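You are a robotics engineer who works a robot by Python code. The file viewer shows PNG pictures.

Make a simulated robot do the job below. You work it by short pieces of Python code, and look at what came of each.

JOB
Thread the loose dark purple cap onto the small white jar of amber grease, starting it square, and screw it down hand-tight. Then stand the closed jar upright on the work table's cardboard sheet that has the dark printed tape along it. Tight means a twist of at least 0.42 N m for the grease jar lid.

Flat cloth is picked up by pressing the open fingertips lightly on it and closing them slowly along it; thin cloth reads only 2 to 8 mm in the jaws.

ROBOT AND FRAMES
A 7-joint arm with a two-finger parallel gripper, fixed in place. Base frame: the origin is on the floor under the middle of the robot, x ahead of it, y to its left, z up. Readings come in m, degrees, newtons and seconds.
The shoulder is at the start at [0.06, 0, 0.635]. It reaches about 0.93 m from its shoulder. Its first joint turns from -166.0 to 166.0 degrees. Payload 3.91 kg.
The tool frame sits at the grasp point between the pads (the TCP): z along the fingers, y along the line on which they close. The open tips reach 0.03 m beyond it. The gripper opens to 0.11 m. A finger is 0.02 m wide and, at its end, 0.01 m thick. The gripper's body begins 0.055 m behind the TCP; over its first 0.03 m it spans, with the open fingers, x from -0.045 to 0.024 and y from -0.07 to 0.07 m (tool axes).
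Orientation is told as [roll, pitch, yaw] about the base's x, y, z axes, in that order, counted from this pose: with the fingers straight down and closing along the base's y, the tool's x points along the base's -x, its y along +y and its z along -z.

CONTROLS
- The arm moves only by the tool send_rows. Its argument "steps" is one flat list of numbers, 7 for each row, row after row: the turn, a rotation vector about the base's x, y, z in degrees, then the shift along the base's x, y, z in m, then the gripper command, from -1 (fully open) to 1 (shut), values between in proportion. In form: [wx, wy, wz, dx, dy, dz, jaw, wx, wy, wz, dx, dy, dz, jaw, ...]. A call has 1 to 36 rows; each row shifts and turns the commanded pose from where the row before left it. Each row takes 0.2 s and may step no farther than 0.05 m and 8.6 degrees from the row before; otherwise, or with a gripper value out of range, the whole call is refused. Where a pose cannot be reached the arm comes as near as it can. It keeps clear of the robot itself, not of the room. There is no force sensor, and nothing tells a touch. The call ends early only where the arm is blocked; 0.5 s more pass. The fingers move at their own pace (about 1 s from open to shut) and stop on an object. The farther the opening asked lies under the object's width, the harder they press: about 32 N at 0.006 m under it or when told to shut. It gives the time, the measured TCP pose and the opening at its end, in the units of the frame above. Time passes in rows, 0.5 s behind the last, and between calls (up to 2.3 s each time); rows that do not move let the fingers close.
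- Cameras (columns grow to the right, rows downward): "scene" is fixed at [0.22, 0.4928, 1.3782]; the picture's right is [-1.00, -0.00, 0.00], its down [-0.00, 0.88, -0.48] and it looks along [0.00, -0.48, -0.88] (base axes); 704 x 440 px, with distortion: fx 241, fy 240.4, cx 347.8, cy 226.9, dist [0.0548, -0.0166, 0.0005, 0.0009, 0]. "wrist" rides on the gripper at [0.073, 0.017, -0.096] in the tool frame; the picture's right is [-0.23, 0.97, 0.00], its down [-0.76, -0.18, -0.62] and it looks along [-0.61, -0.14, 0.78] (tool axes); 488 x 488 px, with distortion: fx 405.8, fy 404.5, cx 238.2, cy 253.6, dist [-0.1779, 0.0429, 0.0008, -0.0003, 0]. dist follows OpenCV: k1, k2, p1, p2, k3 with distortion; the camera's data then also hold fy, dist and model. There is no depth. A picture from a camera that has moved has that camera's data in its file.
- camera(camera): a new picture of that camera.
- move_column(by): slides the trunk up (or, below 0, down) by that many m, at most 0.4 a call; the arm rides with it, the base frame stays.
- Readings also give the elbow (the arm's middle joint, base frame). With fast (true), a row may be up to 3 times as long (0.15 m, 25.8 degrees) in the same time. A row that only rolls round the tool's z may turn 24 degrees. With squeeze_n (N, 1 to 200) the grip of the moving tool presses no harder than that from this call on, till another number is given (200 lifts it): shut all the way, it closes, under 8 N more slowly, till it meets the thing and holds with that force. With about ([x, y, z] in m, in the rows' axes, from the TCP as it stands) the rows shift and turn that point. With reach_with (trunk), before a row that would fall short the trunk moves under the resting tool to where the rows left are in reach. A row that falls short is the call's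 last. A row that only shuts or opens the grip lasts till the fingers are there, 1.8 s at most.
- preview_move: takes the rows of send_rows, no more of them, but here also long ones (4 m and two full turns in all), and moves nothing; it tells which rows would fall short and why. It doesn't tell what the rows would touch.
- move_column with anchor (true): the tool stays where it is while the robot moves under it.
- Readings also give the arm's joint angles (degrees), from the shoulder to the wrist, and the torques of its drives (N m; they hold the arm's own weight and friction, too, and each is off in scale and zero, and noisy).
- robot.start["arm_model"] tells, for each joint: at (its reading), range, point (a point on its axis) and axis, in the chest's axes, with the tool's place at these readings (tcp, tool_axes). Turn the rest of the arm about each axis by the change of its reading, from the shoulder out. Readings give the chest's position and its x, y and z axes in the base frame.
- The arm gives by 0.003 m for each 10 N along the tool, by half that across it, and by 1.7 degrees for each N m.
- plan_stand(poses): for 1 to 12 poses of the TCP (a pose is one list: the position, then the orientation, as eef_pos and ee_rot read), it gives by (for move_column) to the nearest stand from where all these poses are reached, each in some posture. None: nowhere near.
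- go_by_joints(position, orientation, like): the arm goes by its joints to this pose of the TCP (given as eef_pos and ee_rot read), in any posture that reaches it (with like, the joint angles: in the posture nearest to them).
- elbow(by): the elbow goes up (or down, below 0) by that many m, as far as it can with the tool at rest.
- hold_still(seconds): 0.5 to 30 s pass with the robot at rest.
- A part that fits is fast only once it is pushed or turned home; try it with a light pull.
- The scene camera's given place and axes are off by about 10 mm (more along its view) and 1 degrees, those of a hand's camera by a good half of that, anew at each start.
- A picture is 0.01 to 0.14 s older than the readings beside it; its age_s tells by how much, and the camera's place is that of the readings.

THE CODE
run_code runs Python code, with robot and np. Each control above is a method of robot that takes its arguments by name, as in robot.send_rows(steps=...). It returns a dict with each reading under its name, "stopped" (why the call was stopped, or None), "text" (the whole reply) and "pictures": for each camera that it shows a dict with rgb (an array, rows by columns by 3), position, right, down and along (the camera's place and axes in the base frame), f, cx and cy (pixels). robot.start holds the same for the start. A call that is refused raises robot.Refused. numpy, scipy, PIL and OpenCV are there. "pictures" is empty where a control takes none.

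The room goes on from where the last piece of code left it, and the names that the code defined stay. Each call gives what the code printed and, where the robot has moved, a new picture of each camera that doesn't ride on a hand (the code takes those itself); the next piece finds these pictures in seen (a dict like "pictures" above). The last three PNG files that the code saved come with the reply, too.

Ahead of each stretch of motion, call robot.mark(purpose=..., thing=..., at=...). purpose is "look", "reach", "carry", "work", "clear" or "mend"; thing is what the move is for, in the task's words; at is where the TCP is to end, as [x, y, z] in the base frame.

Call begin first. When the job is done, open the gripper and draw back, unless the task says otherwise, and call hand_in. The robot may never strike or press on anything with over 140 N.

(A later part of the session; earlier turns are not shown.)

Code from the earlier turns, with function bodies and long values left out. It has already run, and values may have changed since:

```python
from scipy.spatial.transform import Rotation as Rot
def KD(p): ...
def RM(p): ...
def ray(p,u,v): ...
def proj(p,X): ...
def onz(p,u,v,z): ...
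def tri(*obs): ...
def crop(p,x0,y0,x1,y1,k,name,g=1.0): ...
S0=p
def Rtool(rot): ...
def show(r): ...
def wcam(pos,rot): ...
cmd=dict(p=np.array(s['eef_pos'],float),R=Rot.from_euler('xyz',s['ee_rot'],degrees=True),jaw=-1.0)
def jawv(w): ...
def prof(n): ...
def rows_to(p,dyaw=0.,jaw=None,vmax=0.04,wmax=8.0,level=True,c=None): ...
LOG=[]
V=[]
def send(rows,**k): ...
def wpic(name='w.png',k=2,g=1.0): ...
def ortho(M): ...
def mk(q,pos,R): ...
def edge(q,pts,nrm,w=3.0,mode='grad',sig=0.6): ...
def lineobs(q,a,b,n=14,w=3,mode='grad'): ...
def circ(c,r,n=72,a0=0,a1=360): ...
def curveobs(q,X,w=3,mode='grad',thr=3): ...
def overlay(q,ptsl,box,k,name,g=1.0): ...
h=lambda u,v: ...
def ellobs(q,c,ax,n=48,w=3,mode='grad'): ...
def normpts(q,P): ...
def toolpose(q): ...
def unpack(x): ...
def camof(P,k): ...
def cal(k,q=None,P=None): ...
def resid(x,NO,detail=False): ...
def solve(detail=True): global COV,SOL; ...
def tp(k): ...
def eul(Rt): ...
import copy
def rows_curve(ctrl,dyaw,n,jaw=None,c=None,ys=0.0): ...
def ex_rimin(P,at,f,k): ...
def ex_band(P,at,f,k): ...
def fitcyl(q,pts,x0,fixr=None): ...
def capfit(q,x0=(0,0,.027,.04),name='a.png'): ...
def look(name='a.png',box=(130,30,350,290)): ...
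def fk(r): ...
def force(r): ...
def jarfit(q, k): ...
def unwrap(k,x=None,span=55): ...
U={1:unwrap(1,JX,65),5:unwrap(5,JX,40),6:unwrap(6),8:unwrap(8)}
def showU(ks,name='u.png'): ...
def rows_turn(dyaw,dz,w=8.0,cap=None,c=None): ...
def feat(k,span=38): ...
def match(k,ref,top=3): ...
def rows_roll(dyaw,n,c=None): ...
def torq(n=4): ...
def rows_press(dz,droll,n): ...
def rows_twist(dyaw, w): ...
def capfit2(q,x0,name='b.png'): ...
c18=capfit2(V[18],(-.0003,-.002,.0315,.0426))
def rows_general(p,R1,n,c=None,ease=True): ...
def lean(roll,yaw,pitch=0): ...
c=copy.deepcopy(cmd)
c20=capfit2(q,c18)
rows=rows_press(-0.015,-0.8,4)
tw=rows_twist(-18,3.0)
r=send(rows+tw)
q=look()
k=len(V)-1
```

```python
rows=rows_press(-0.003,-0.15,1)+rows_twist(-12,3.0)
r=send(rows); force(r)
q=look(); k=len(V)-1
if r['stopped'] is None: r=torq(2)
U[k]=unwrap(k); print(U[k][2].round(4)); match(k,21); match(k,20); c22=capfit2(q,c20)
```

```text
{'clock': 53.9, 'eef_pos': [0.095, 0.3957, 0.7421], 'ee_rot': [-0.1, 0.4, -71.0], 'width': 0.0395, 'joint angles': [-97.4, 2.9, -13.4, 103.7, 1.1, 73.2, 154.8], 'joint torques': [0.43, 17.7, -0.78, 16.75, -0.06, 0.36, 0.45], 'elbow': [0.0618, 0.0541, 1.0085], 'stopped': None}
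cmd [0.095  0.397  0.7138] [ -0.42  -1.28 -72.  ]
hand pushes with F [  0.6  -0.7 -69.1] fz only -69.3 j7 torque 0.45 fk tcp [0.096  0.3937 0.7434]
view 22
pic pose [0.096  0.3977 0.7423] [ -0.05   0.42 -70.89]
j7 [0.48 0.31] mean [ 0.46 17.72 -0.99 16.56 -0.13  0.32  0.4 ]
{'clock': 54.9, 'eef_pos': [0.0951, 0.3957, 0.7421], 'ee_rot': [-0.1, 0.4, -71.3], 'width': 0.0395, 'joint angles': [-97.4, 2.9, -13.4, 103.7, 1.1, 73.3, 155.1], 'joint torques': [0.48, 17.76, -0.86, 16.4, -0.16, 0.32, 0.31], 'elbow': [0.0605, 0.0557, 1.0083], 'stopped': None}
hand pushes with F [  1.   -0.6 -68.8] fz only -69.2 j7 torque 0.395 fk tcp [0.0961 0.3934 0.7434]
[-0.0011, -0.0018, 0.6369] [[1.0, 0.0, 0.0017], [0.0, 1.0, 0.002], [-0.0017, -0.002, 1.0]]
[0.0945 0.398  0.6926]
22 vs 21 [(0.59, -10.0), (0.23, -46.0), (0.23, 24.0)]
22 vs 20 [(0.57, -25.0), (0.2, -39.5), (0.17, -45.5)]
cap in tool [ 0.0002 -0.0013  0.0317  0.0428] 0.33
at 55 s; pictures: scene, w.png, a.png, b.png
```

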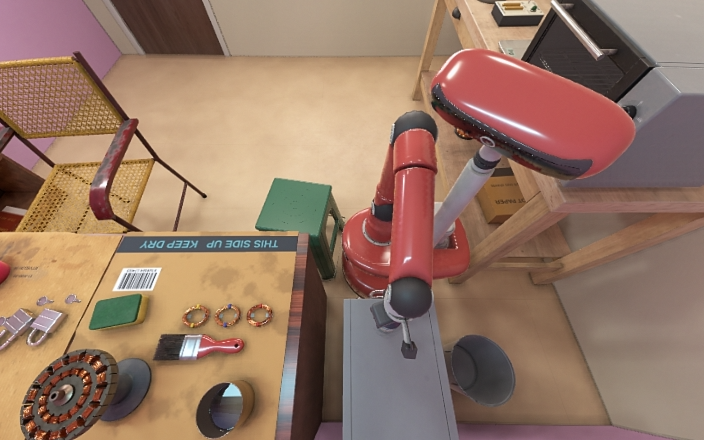

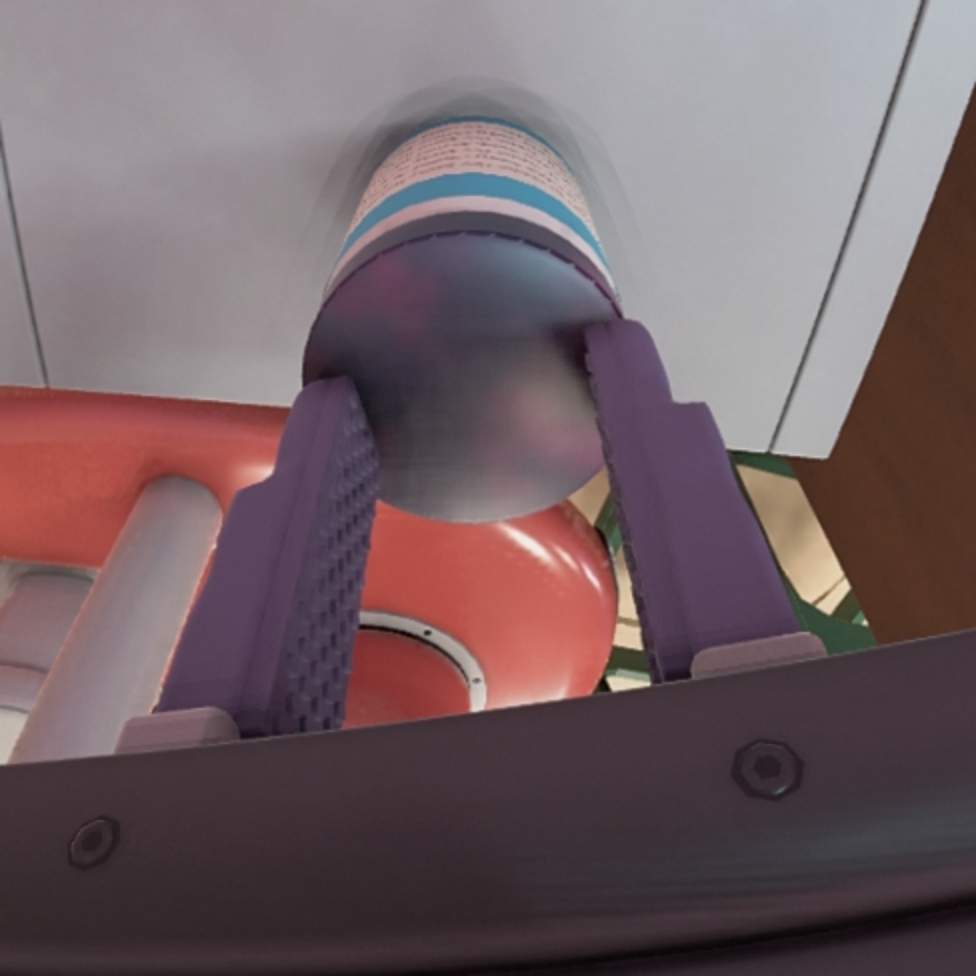

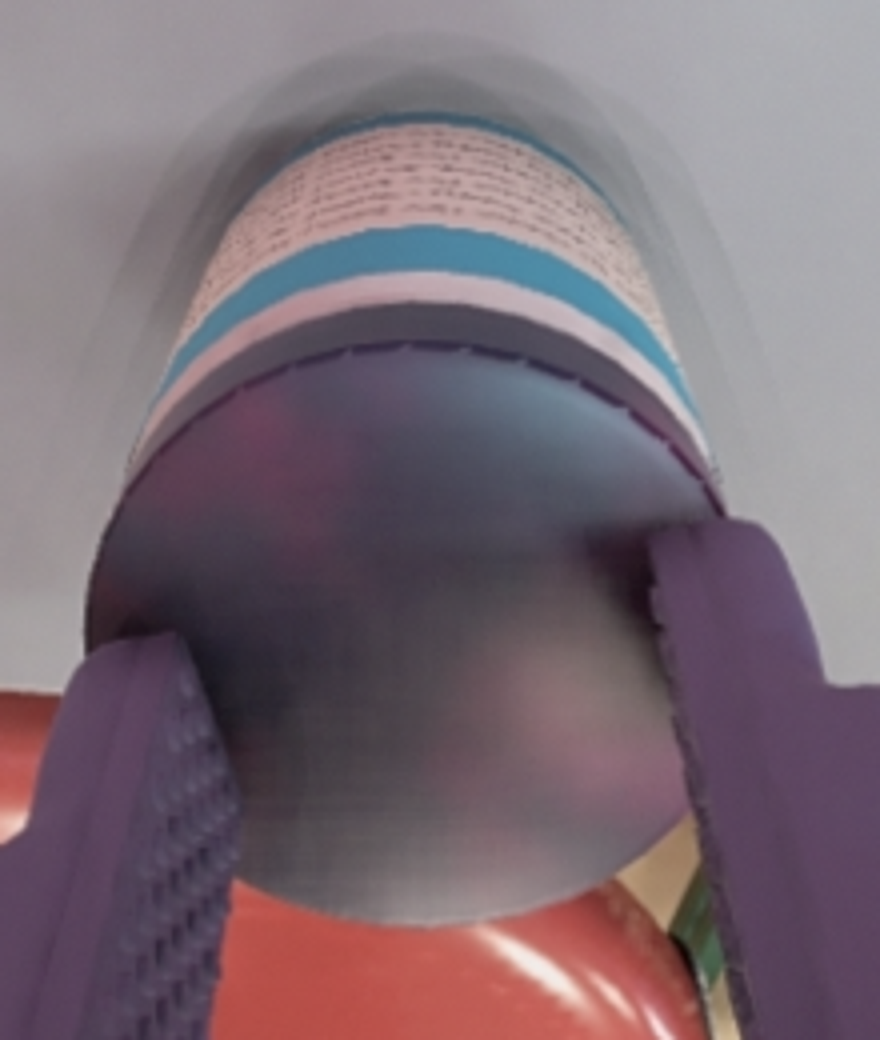

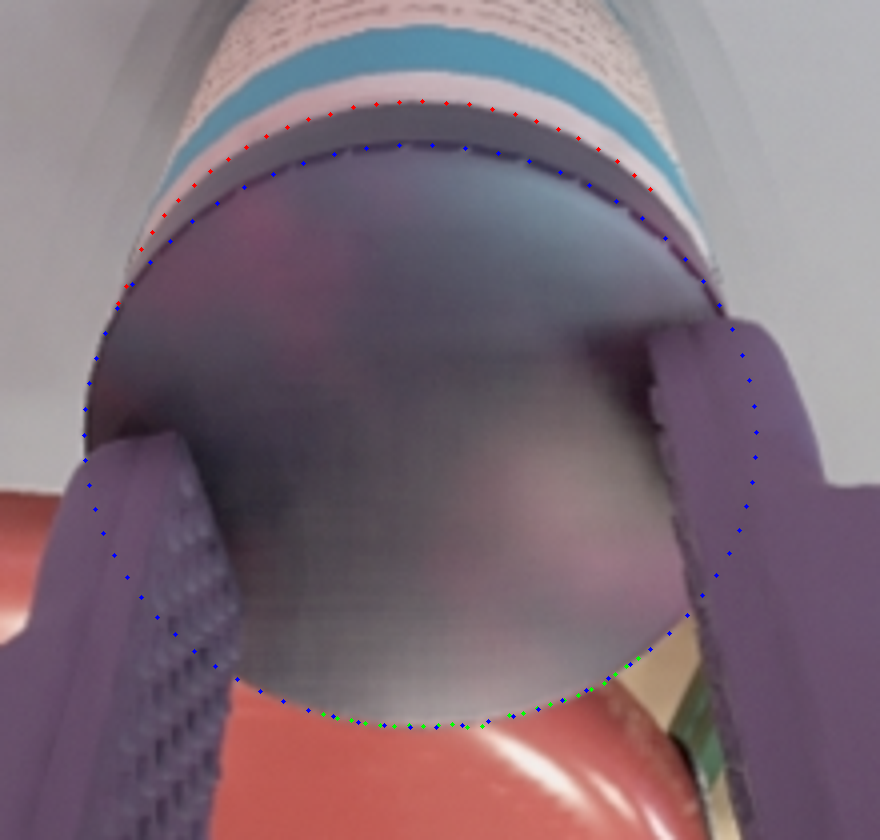

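```python
Sc=cal('s',seen['scene'])
print('foot',onz(Sc,326.5,296.5,0),onz(Sc,322,422,0))
pts=dict(corner=(308.3,233.2),edge_far=(290.5,439),cb_corner=(297.7,231.3),tape_r=(296.3,250.8),tape_l=(116,252),bar_r=(161,267.3),bar_r2=(152,290),coil1=(195,304),coil3=(260,303.5),cb_r=(287,328),spot=(240,276))
for z in (0.72,0.75,0.78):
    print(z,{k_:onz(Sc,*v,z)[:2].round(3).tolist() for k_,v in pts.items()})
# table side seen by the hand camera: where it meets the floor
c1=cal(1); print([onz(c1,*h(u,v),0).round(3) for u,v in [(162,7),(10,56),(235,75)]])
c0=cal(0); print([ray(c0,*h(u,v)) for u,v in [(288,735),(340,480),(380,310)]])
crop(seen['scene'],100,215,345,345,5,'a.png')
```

```text
foot [0.32929458 0.19515775 0.        ] [0.32324752 0.74045257 0.        ]
0.72 {'corner': [0.329, 0.158], 'edge_far': [0.325, 0.641], 'cb_corner': [0.363, 0.151], 'tape_r': [0.36, 0.217], 'tape_l': [0.88, 0.219], 'bar_r': [0.736, 0.266], 'bar_r2': [0.736, 0.33], 'coil1': [0.61, 0.368], 'coil3': [0.44, 0.368], 'cb_r': [0.361, 0.429], 'spot': [0.51, 0.293]}
0.75 {'corner': [0.324, 0.173], 'edge_far': [0.32, 0.634], 'cb_corner': [0.356, 0.167], 'tape_r': [0.353, 0.229], 'tape_l': [0.85, 0.231], 'bar_r': [0.712, 0.276], 'bar_r2': [0.712, 0.337], 'coil1': [0.592, 0.374], 'coil3': [0.43, 0.374], 'cb_r': [0.354, 0.432], 'spot': [0.496, 0.302]}
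0.78 {'corner': [0.318, 0.188], 'edge_far': [0.314, 0.627], 'cb_corner': [0.349, 0.182], 'tape_r': [0.346, 0.242], 'tape_l': [0.819, 0.244], 'bar_r': [0.688, 0.287], 'bar_r2': [0.688, 0.345], 'coil1': [0.574, 0.379], 'coil3': [0.419, 0.38], 'cb_r': [0.347, 0.435], 'spot': [0.482, 0.311]}
[array([0.33 , 0.194, 0.   ]), array([0.502, 0.106, 0.   ]), array([0.321, 0.298, 0.   ])]
[(array([-0.09819519,  0.42492621,  1.0303803 ]), array([ 0.72707426, -0.39464738, -0.56179753])), (array([-0.09819519,  0.42492621,  1.0303803 ]), array([ 0.53830417, -0.29461497, -0.78957624])), (array([-0.09819519,  0.42492621,  1.0303803 ]), array([ 0.38050002, -0.20732316, -0.90124183]))]
at 55 s; pictures: a.png
```

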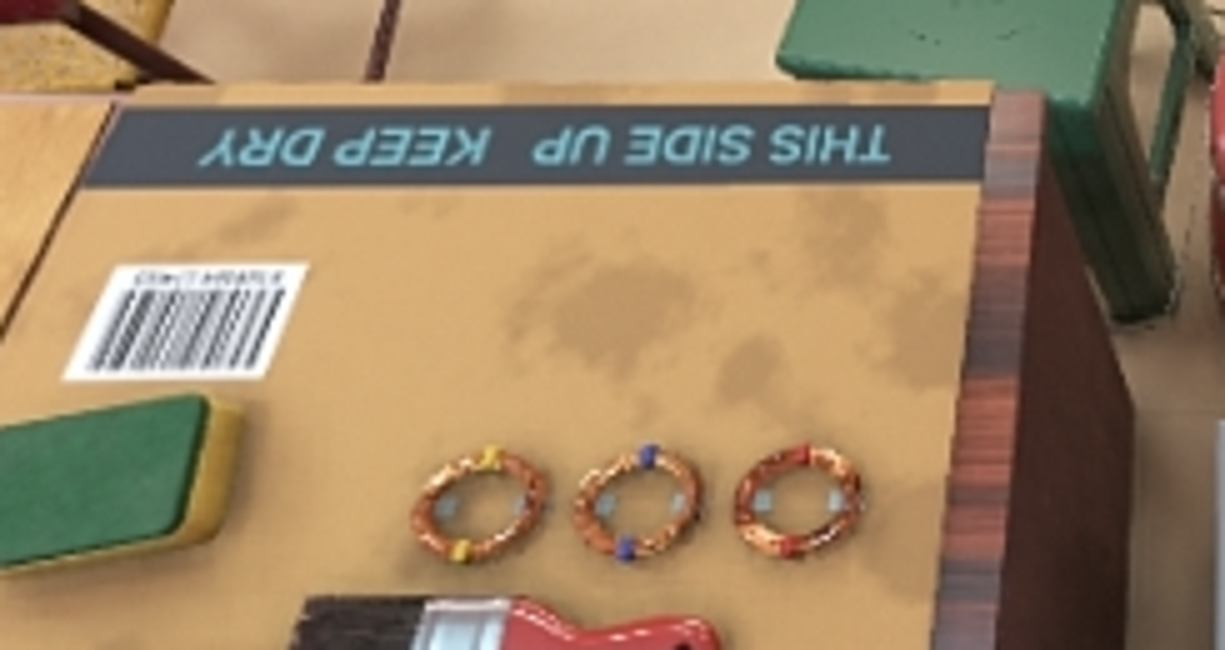

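```python
robot.mark(purpose='reach',thing='closed grease jar',at=[0.094,0.397,0.722])
rows=rows_general([0.095,0.397,0.7425],lean(0,-71.5),4,ease=False)
rows+=rows_to([0.0947,0.3968,0.7475],0)
rows+=rows_to(cmd['p'],0,jaw=jawv(0.076))
rows+=rows_to([0.094,0.3966,0.722],0,vmax=0.012)
rows+=rows_to(cmd['p'],0,jaw=jawv(0.060))+rows_to(cmd['p'],0,jaw=1.0)
r=send(rows); force(r)
q=look(); c23=capfit(q,(0,0,0.012,0.023),'b.png')
c=copy.deepcopy(cmd)
rows=rows_curve([[0.094,0.397,0.93],[0.16,0.385,0.935],[0.36,0.325,0.93],[0.43,0.298,0.92]],0,18,c=c)
P=np.cumsum(np.array(rows)[:,3:6],0)+cmd['p']; print(P.round(3),np.linalg.norm(np.array(rows)[:,3:6],axis=1).max())
print(robot.preview_move(steps=[float(x) for r_ in rows for x in r_]+[0,0,0,0.01,0,-0.08,1])['text'])
```

```text
{'clock': 58.5, 'eef_pos': [0.0951, 0.3963, 0.7228], 'ee_rot': [0.0, 0.1, -71.6], 'width': 0.0585, 'joint angles': [-96.8, 2.8, -12.3, 106.8, 0.7, 70.2, 155.9], 'joint torques': [-0.12, -9.07, -0.39, -6.05, 0.14, 0.16, -0.05], 'elbow': [0.0624, 0.0571, 1.0108], 'stopped': None}
cmd [0.094  0.3966 0.722 ] [  0.    0.  -71.5]
hand pushes with F [-0.2 -0.4 -2.3] fz only -1.6 j7 torque -0.05 fk tcp [0.0951 0.3941 0.7238]
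view 23
pic pose [0.0944 0.3964 0.7221] [  0.02   0.01 -71.5 ]
cap in tool [0.0002 0.0002 0.0109 0.0208] 0.29
[[0.094 0.397 0.745]
 [0.097 0.396 0.786]
 [0.103 0.395 0.82 ]
 [0.113 0.393 0.848]
 [0.125 0.39  0.87 ]
 [0.141 0.386 0.888]
 [0.16  0.381 0.901]
 [0.182 0.375 0.911]
 [0.206 0.368 0.918]
 [0.233 0.361 0.923]
 [0.261 0.353 0.926]
 [0.29  0.344 0.927]
 [0.319 0.335 0.927]
 [0.348 0.326 0.926]
 [0.375 0.317 0.925]
 [0.4   0.309 0.923]
 [0.421 0.301 0.921]
 [0.43  0.298 0.92 ]] 0.04111712239120161
every row is in reach
at 59 s; pictures: scene, w.png, a.png, b.png
```

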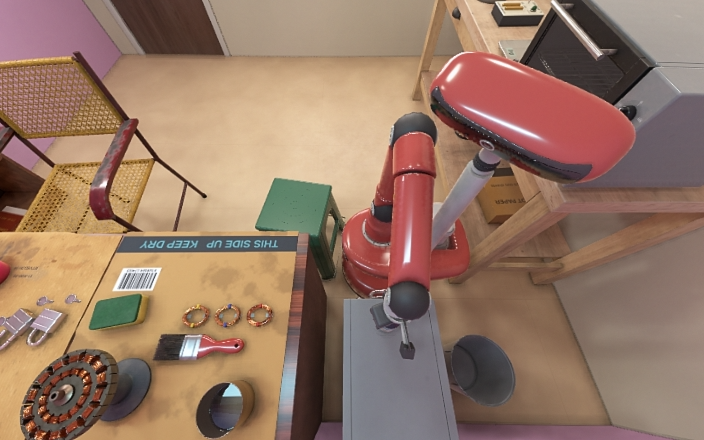

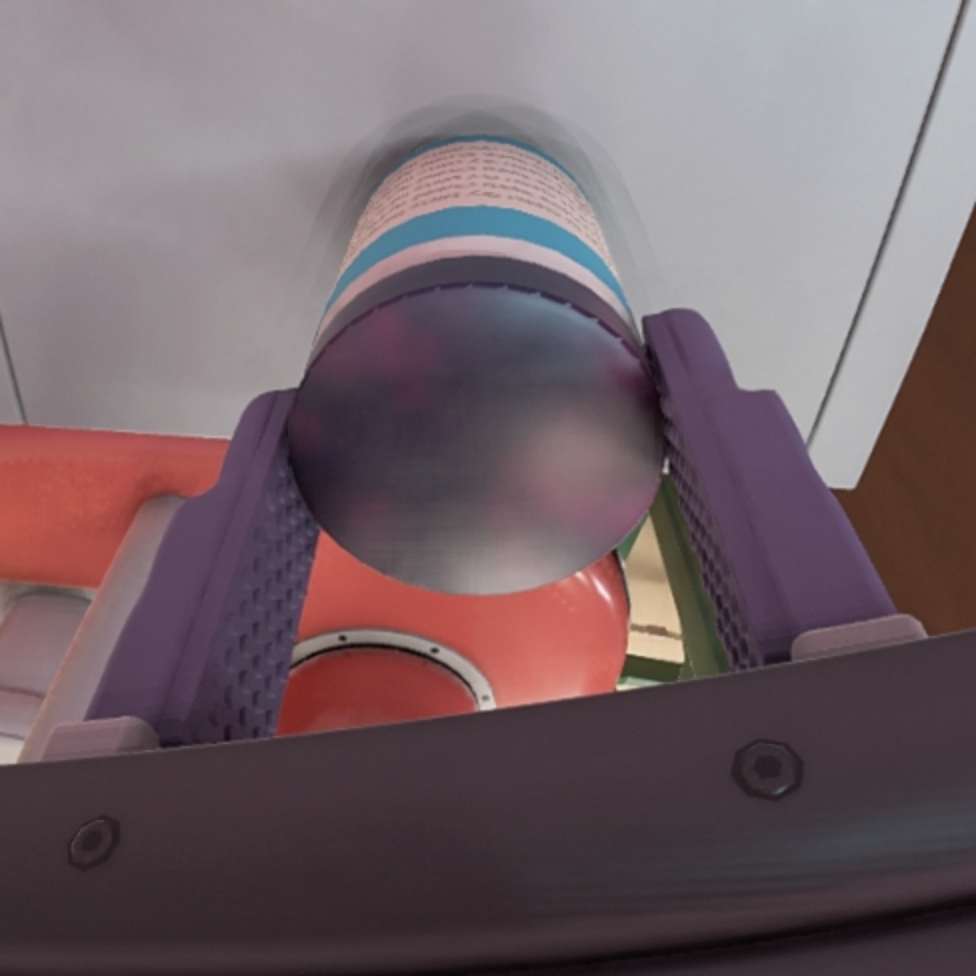

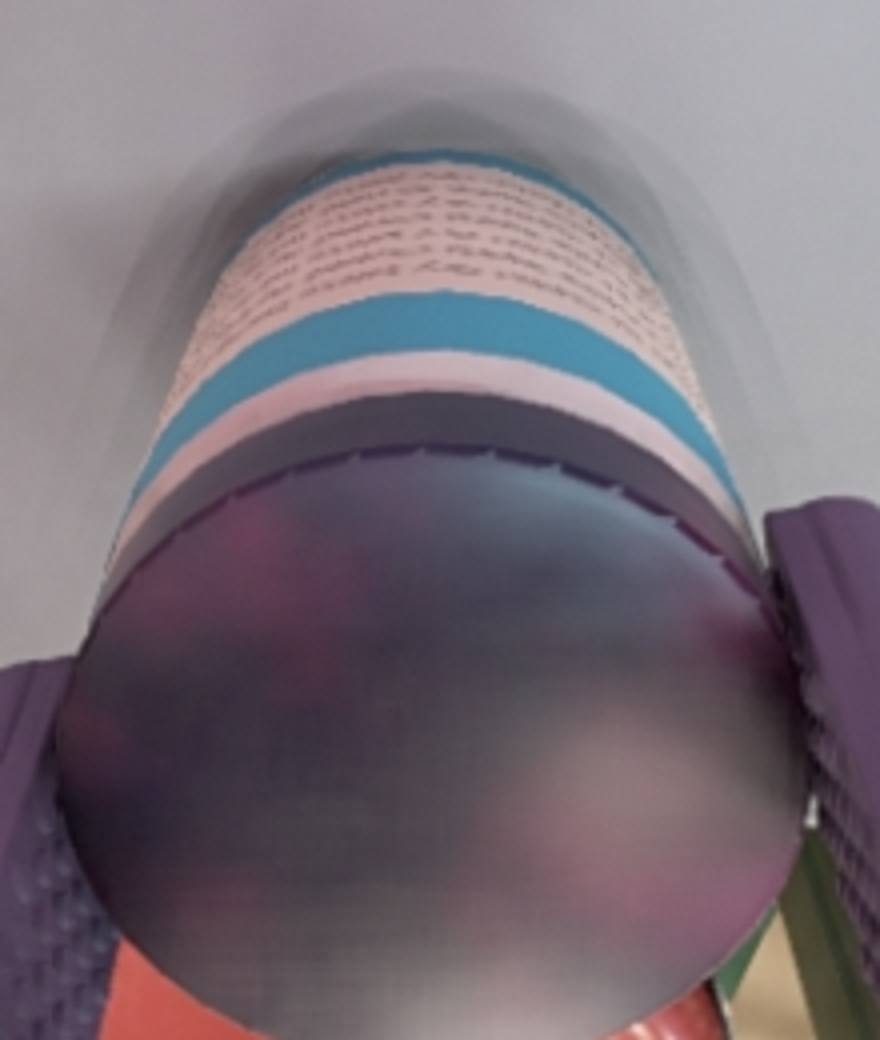

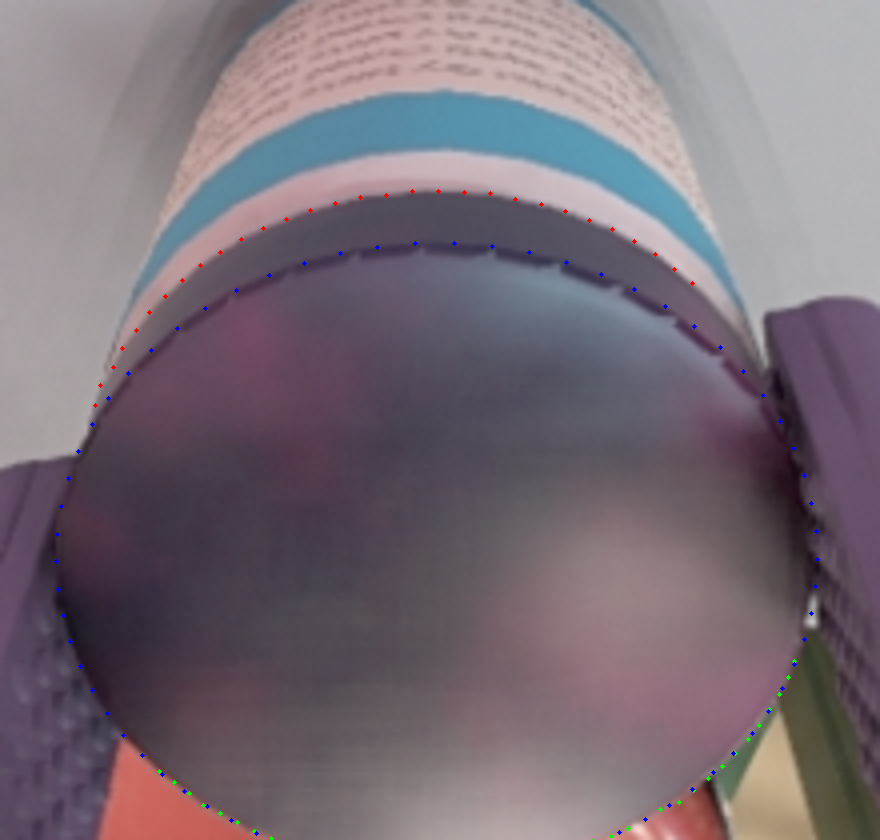

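```python
robot.mark(purpose='carry',thing='closed grease jar',at=[0.44,0.297,0.865])
r=send(rows_curve([[0.094,0.397,0.93],[0.16,0.385,0.935],[0.36,0.325,0.93],[0.435,0.298,0.92]],0,18))
q=wpic('w.png')
```

```text
{'clock': 63.1, 'eef_pos': [0.4355, 0.296, 0.92], 'ee_rot': [-0.3, 0.1, -71.6], 'width': 0.0585, 'joint angles': [-57.3, 21.8, -34.0, 50.7, 13.1, 110.5, 101.5], 'joint torques': [-0.19, -15.59, -2.16, -6.47, 0.05, 0.0, 0.05], 'elbow': [0.17, 0.1309, 0.9749], 'stopped': None}
cmd [0.435 0.298 0.92 ] [  0.    0.  -71.5]
view 24
at 63 s; pictures: scene, w.png
```

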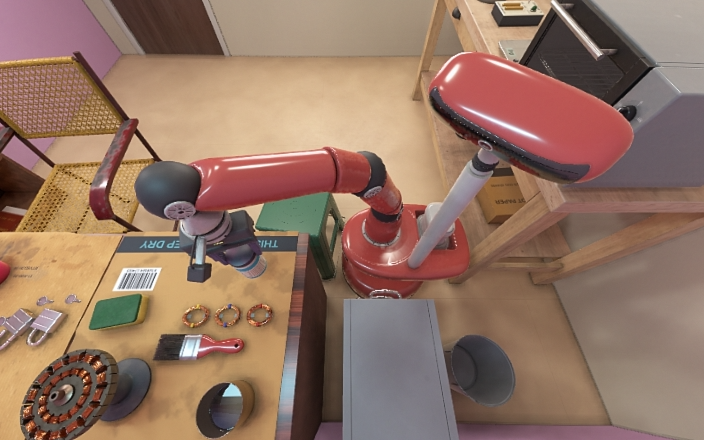

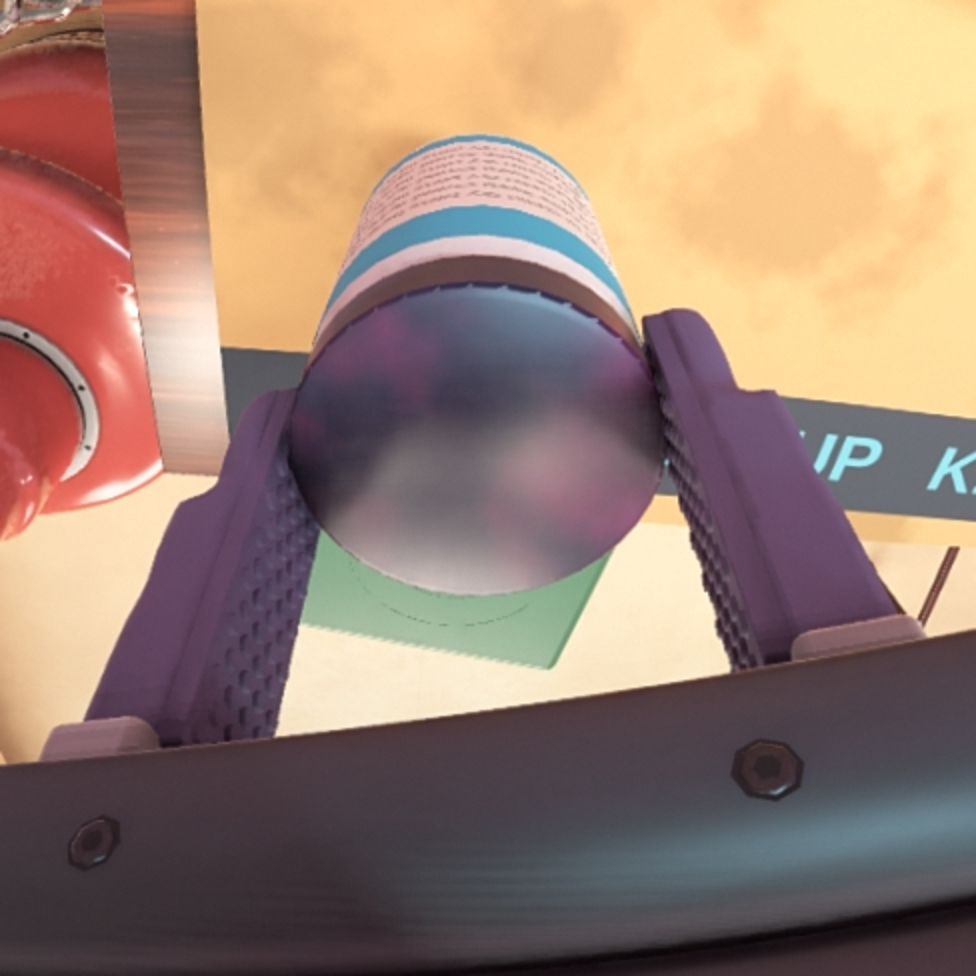

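```python
W24=V[24]; cw=cal(24); Sc=cal('s',S0)
print(tri((cw,*h(221,347)),(Sc,100+978/5-.5,215+181/5-.5)))
print(tri((cw,*h(163,471)),(Sc,100+1044/5-.5,215+94/5-.5)))
# edges of the table and the sheet in both pictures
ew={'tab':lineobs(cw,h(104,20),h(158,440),w=3),'cb':lineobs(cw,h(197,20),h(220,335),w=3),'tape':lineobs(cw,h(790,393),h(965,417),w=3),'tape2':lineobs(cw,h(855,511),h(965,519),w=3)}
es={'tab':lineobs(Sc,(308,238),(303.5,290),w=2),'cb':lineobs(Sc,(295,254),(288.5,315),w=2),'tape':lineobs(Sc,(150,251.7),(250,251.2),w=2),'tape2':lineobs(Sc,(150,235.8),(250,235.8),w=2)}
for z in (0.74,0.76,0.78):
    print(z,{k_:(np.median([onz(cw,*p_,z)[int('tape' in k_)] for p_ in ew[k_]]).round(4),np.median([onz(Sc,*p_,z)[int('tape' in k_)] for p_ in es[k_]]).round(4)) for k_ in ew})
t,Rt=toolpose(W24); print(t)
Sn=cal('s',seen['scene'])
overlay(Sn,[proj(Sn,circ([t[0],t[1],t[2]-0.1033],.0303,24))],(215,225,295,295),12,'a.png')
```

```text
(array([0.35264847, 0.23624558, 0.76583696]), [0.0007, 0.0007])
(array([0.32208197, 0.17741693, 0.76006372]), [0.0008, 0.0008])
0.74 {'tab': (0.3135, 0.3254), 'cb': (0.3438, 0.3566), 'tape': (0.2243, 0.227), 'tape2': (0.1704, 0.1756)}
0.76 {'tab': (0.3219, 0.3216), 'cb': (0.35, 0.3519), 'tape': (0.2351, 0.2353), 'tape2': (0.1852, 0.1854)}
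0.78 {'tab': (0.3304, 0.3178), 'cb': (0.3562, 0.3472), 'tape': (0.2459, 0.2435), 'tape2': (0.2, 0.1953)}
[0.43584357 0.29811416 0.91944543]
at 63 s; pictures: a.png
```

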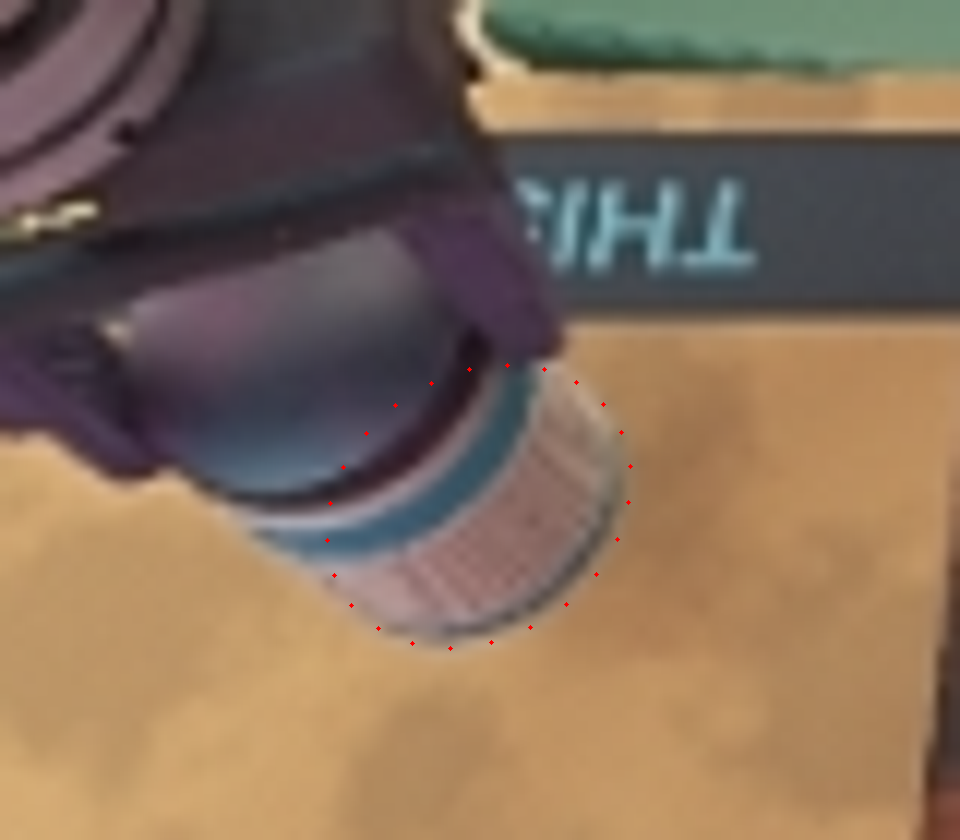

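```python
REF=LOG[-1]
robot.mark(purpose='carry',thing='closed grease jar',at=[0.44,0.301,0.865])
rows=rows_to([0.439,0.301,0.873],0,vmax=0.012)
rows+=rows_to([0.439,0.301,0.8635],0,vmax=0.005)
r=send(rows); force(r)
q=look()
```

```text
{'clock': 64.8, 'eef_pos': [0.4387, 0.2985, 0.8664], 'ee_rot': [-0.1, 0.2, -71.5], 'width': 0.0585, 'joint angles': [-62.7, 19.1, -36.6, 65.0, 11.7, 99.2, 101.1], 'joint torques': [-0.11, -11.89, -1.49, -5.08, 0.14, 0.21, -0.12], 'elbow': [0.1506, 0.1237, 0.9828], 'stopped': None}
cmd [0.439  0.301  0.8635] [  0.    0.  -71.5]
hand pushes with F [-0.5 -0.1 -5.6] fz only -6.9 j7 torque -0.12 fk tcp [0.4395 0.2955 0.8674]
view 25
pic pose [0.4379 0.3004 0.8661] [ -0.02   0.16 -71.49]
at 65 s; pictures: scene, w.png, a.png
```

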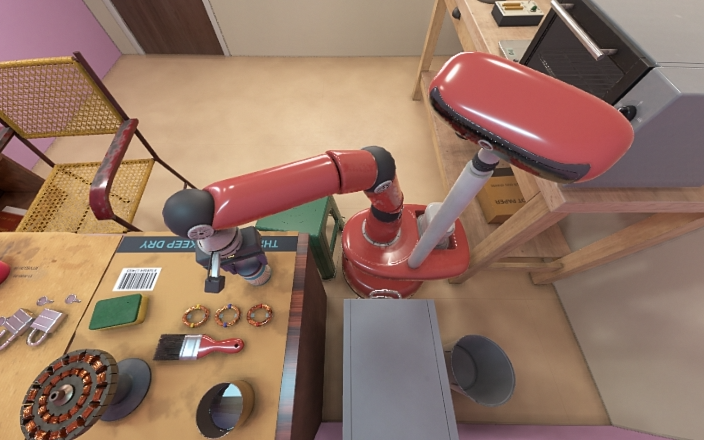

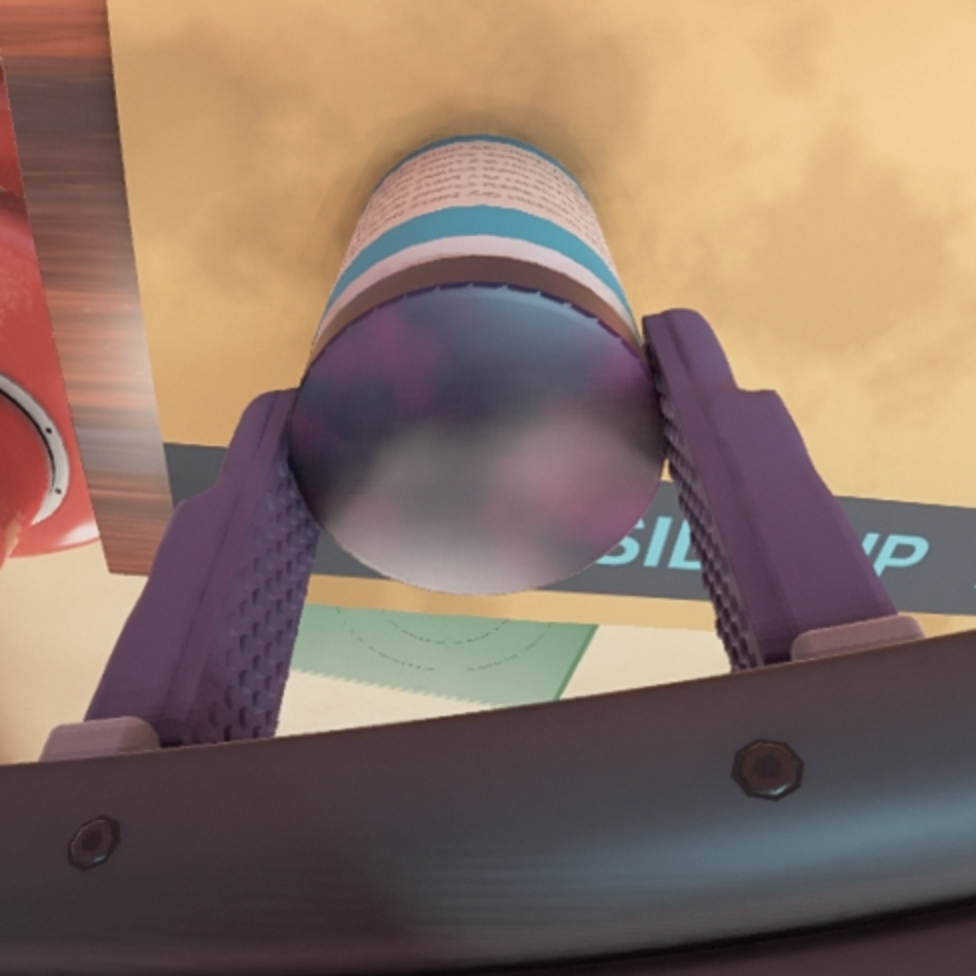

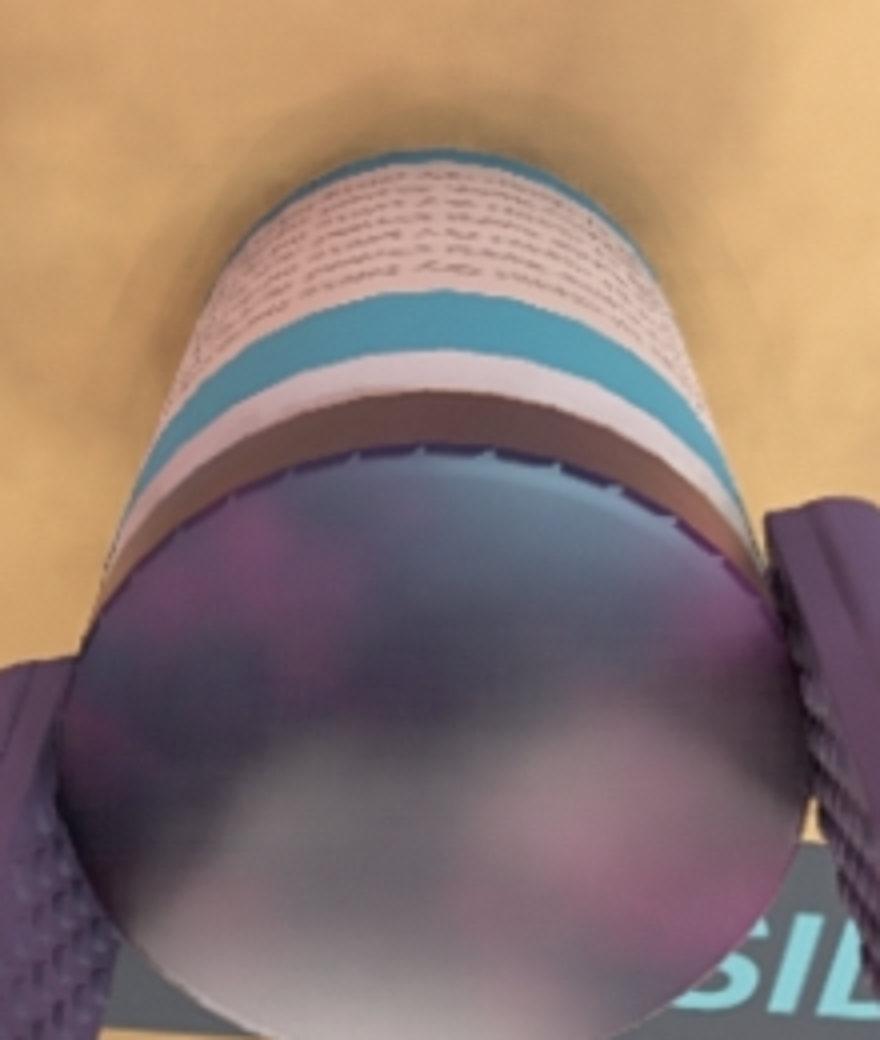

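```python
def plan(c):
    rows=rows_to([0.439,0.301,0.866],0,jaw=jawv(0.066),c=c)+rows_to(c['p'],0,jaw=jawv(0.09),c=c)
    rows+=rows_curve([[0.439,0.301,0.925],[0.43,0.305,0.945],[0.35,0.335,0.955]],0,8,jaw=-1.0,c=c); return rows
c=copy.deepcopy(cmd); rows=plan(c); print((np.cumsum(np.array(rows)[:,3:6],0)+cmd['p']).round(3))
pv=robot.preview_move(steps=[float(x) for r_ in rows for x in r_])['text']; print(pv)
if 'every row is in reach' in pv:
    robot.mark(purpose='clear',thing='closed grease jar',at=[0.35,0.335,0.955])
    r=send(plan(cmd)); q=wpic('w.png')
    sc=robot.camera(camera='scene')['pictures']['scene']; crop(sc,170,215,330,345,7,'a.png')
```

```text
[[0.439 0.301 0.866]
 [0.439 0.301 0.866]
 [0.439 0.301 0.878]
 [0.437 0.302 0.899]
 [0.433 0.304 0.916]
 [0.425 0.307 0.929]
 [0.411 0.312 0.939]
 [0.392 0.319 0.947]
 [0.366 0.329 0.953]
 [0.35  0.335 0.955]]
every row is in reach
{'clock': 67.5, 'eef_pos': [0.3481, 0.3339, 0.9538], 'ee_rot': [0.0, 0.0, -71.6], 'width': 0.1085, 'joint angles': [-69.7, 17.7, -33.9, 50.1, 10.8, 114.6, 113.3], 'joint torques': [0.11, -12.41, -1.56, -6.59, 0.16, 0.11, -0.06], 'elbow': [0.1312, 0.129, 0.9826], 'stopped': None}
cmd [0.35  0.335 0.955] [  0.    0.  -71.5]
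view 26
at 67 s; pictures: scene, w.png, a.png
```

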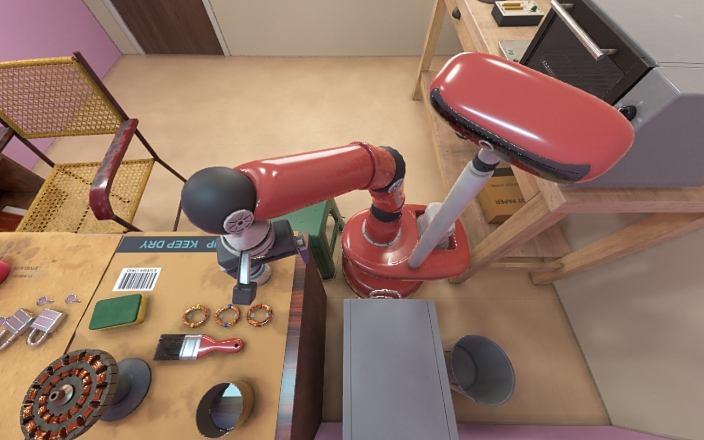

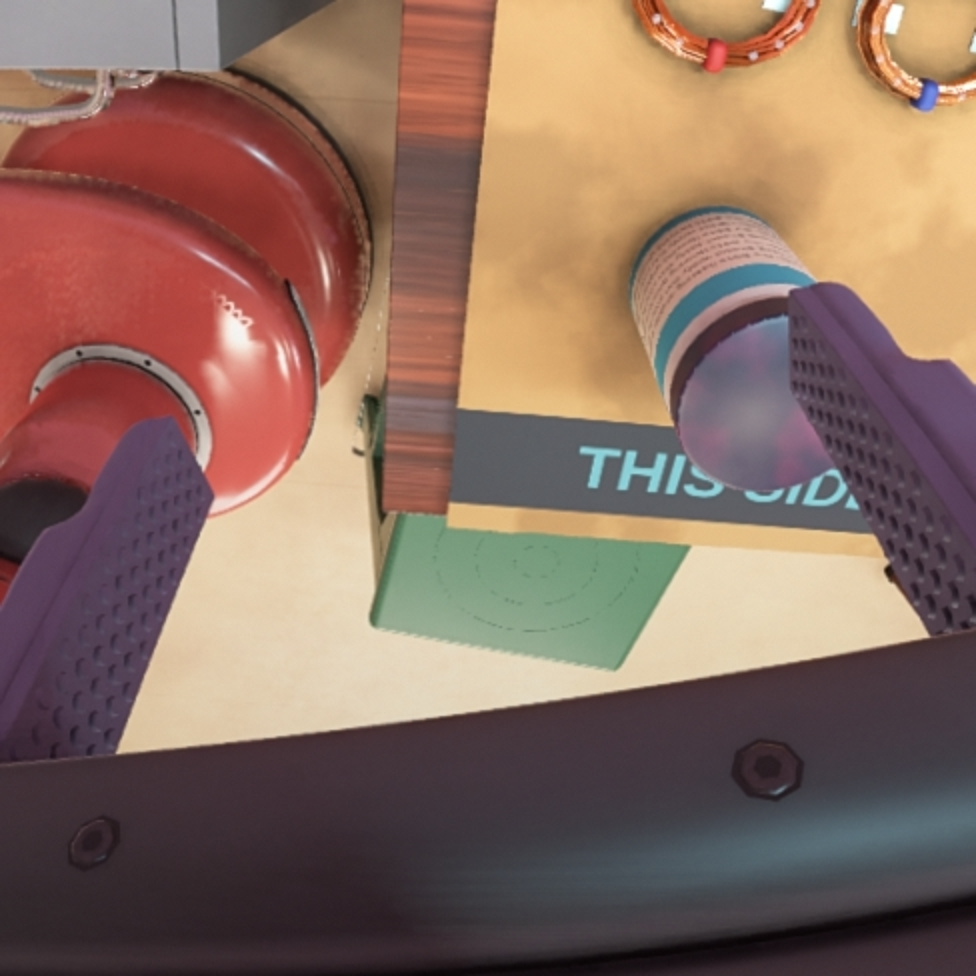

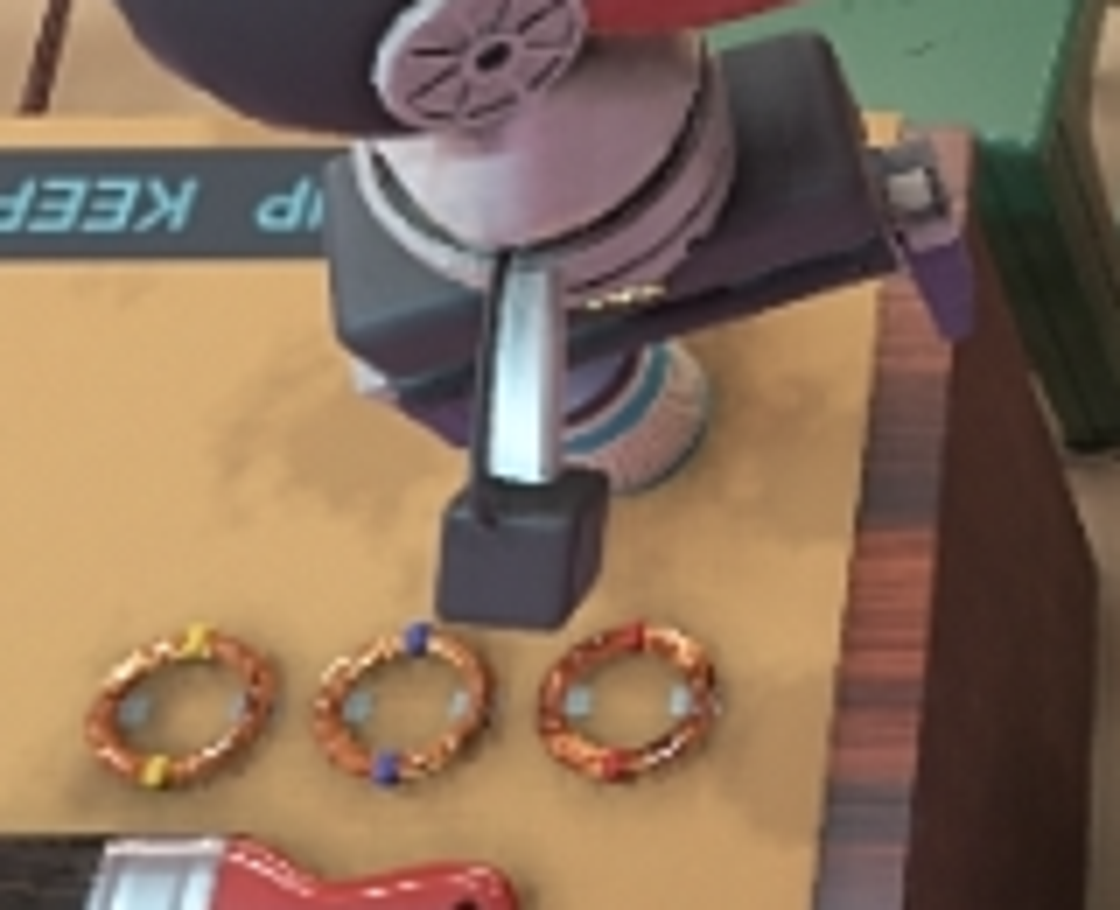

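Request:
hand_in()

```text
Handed in.
```

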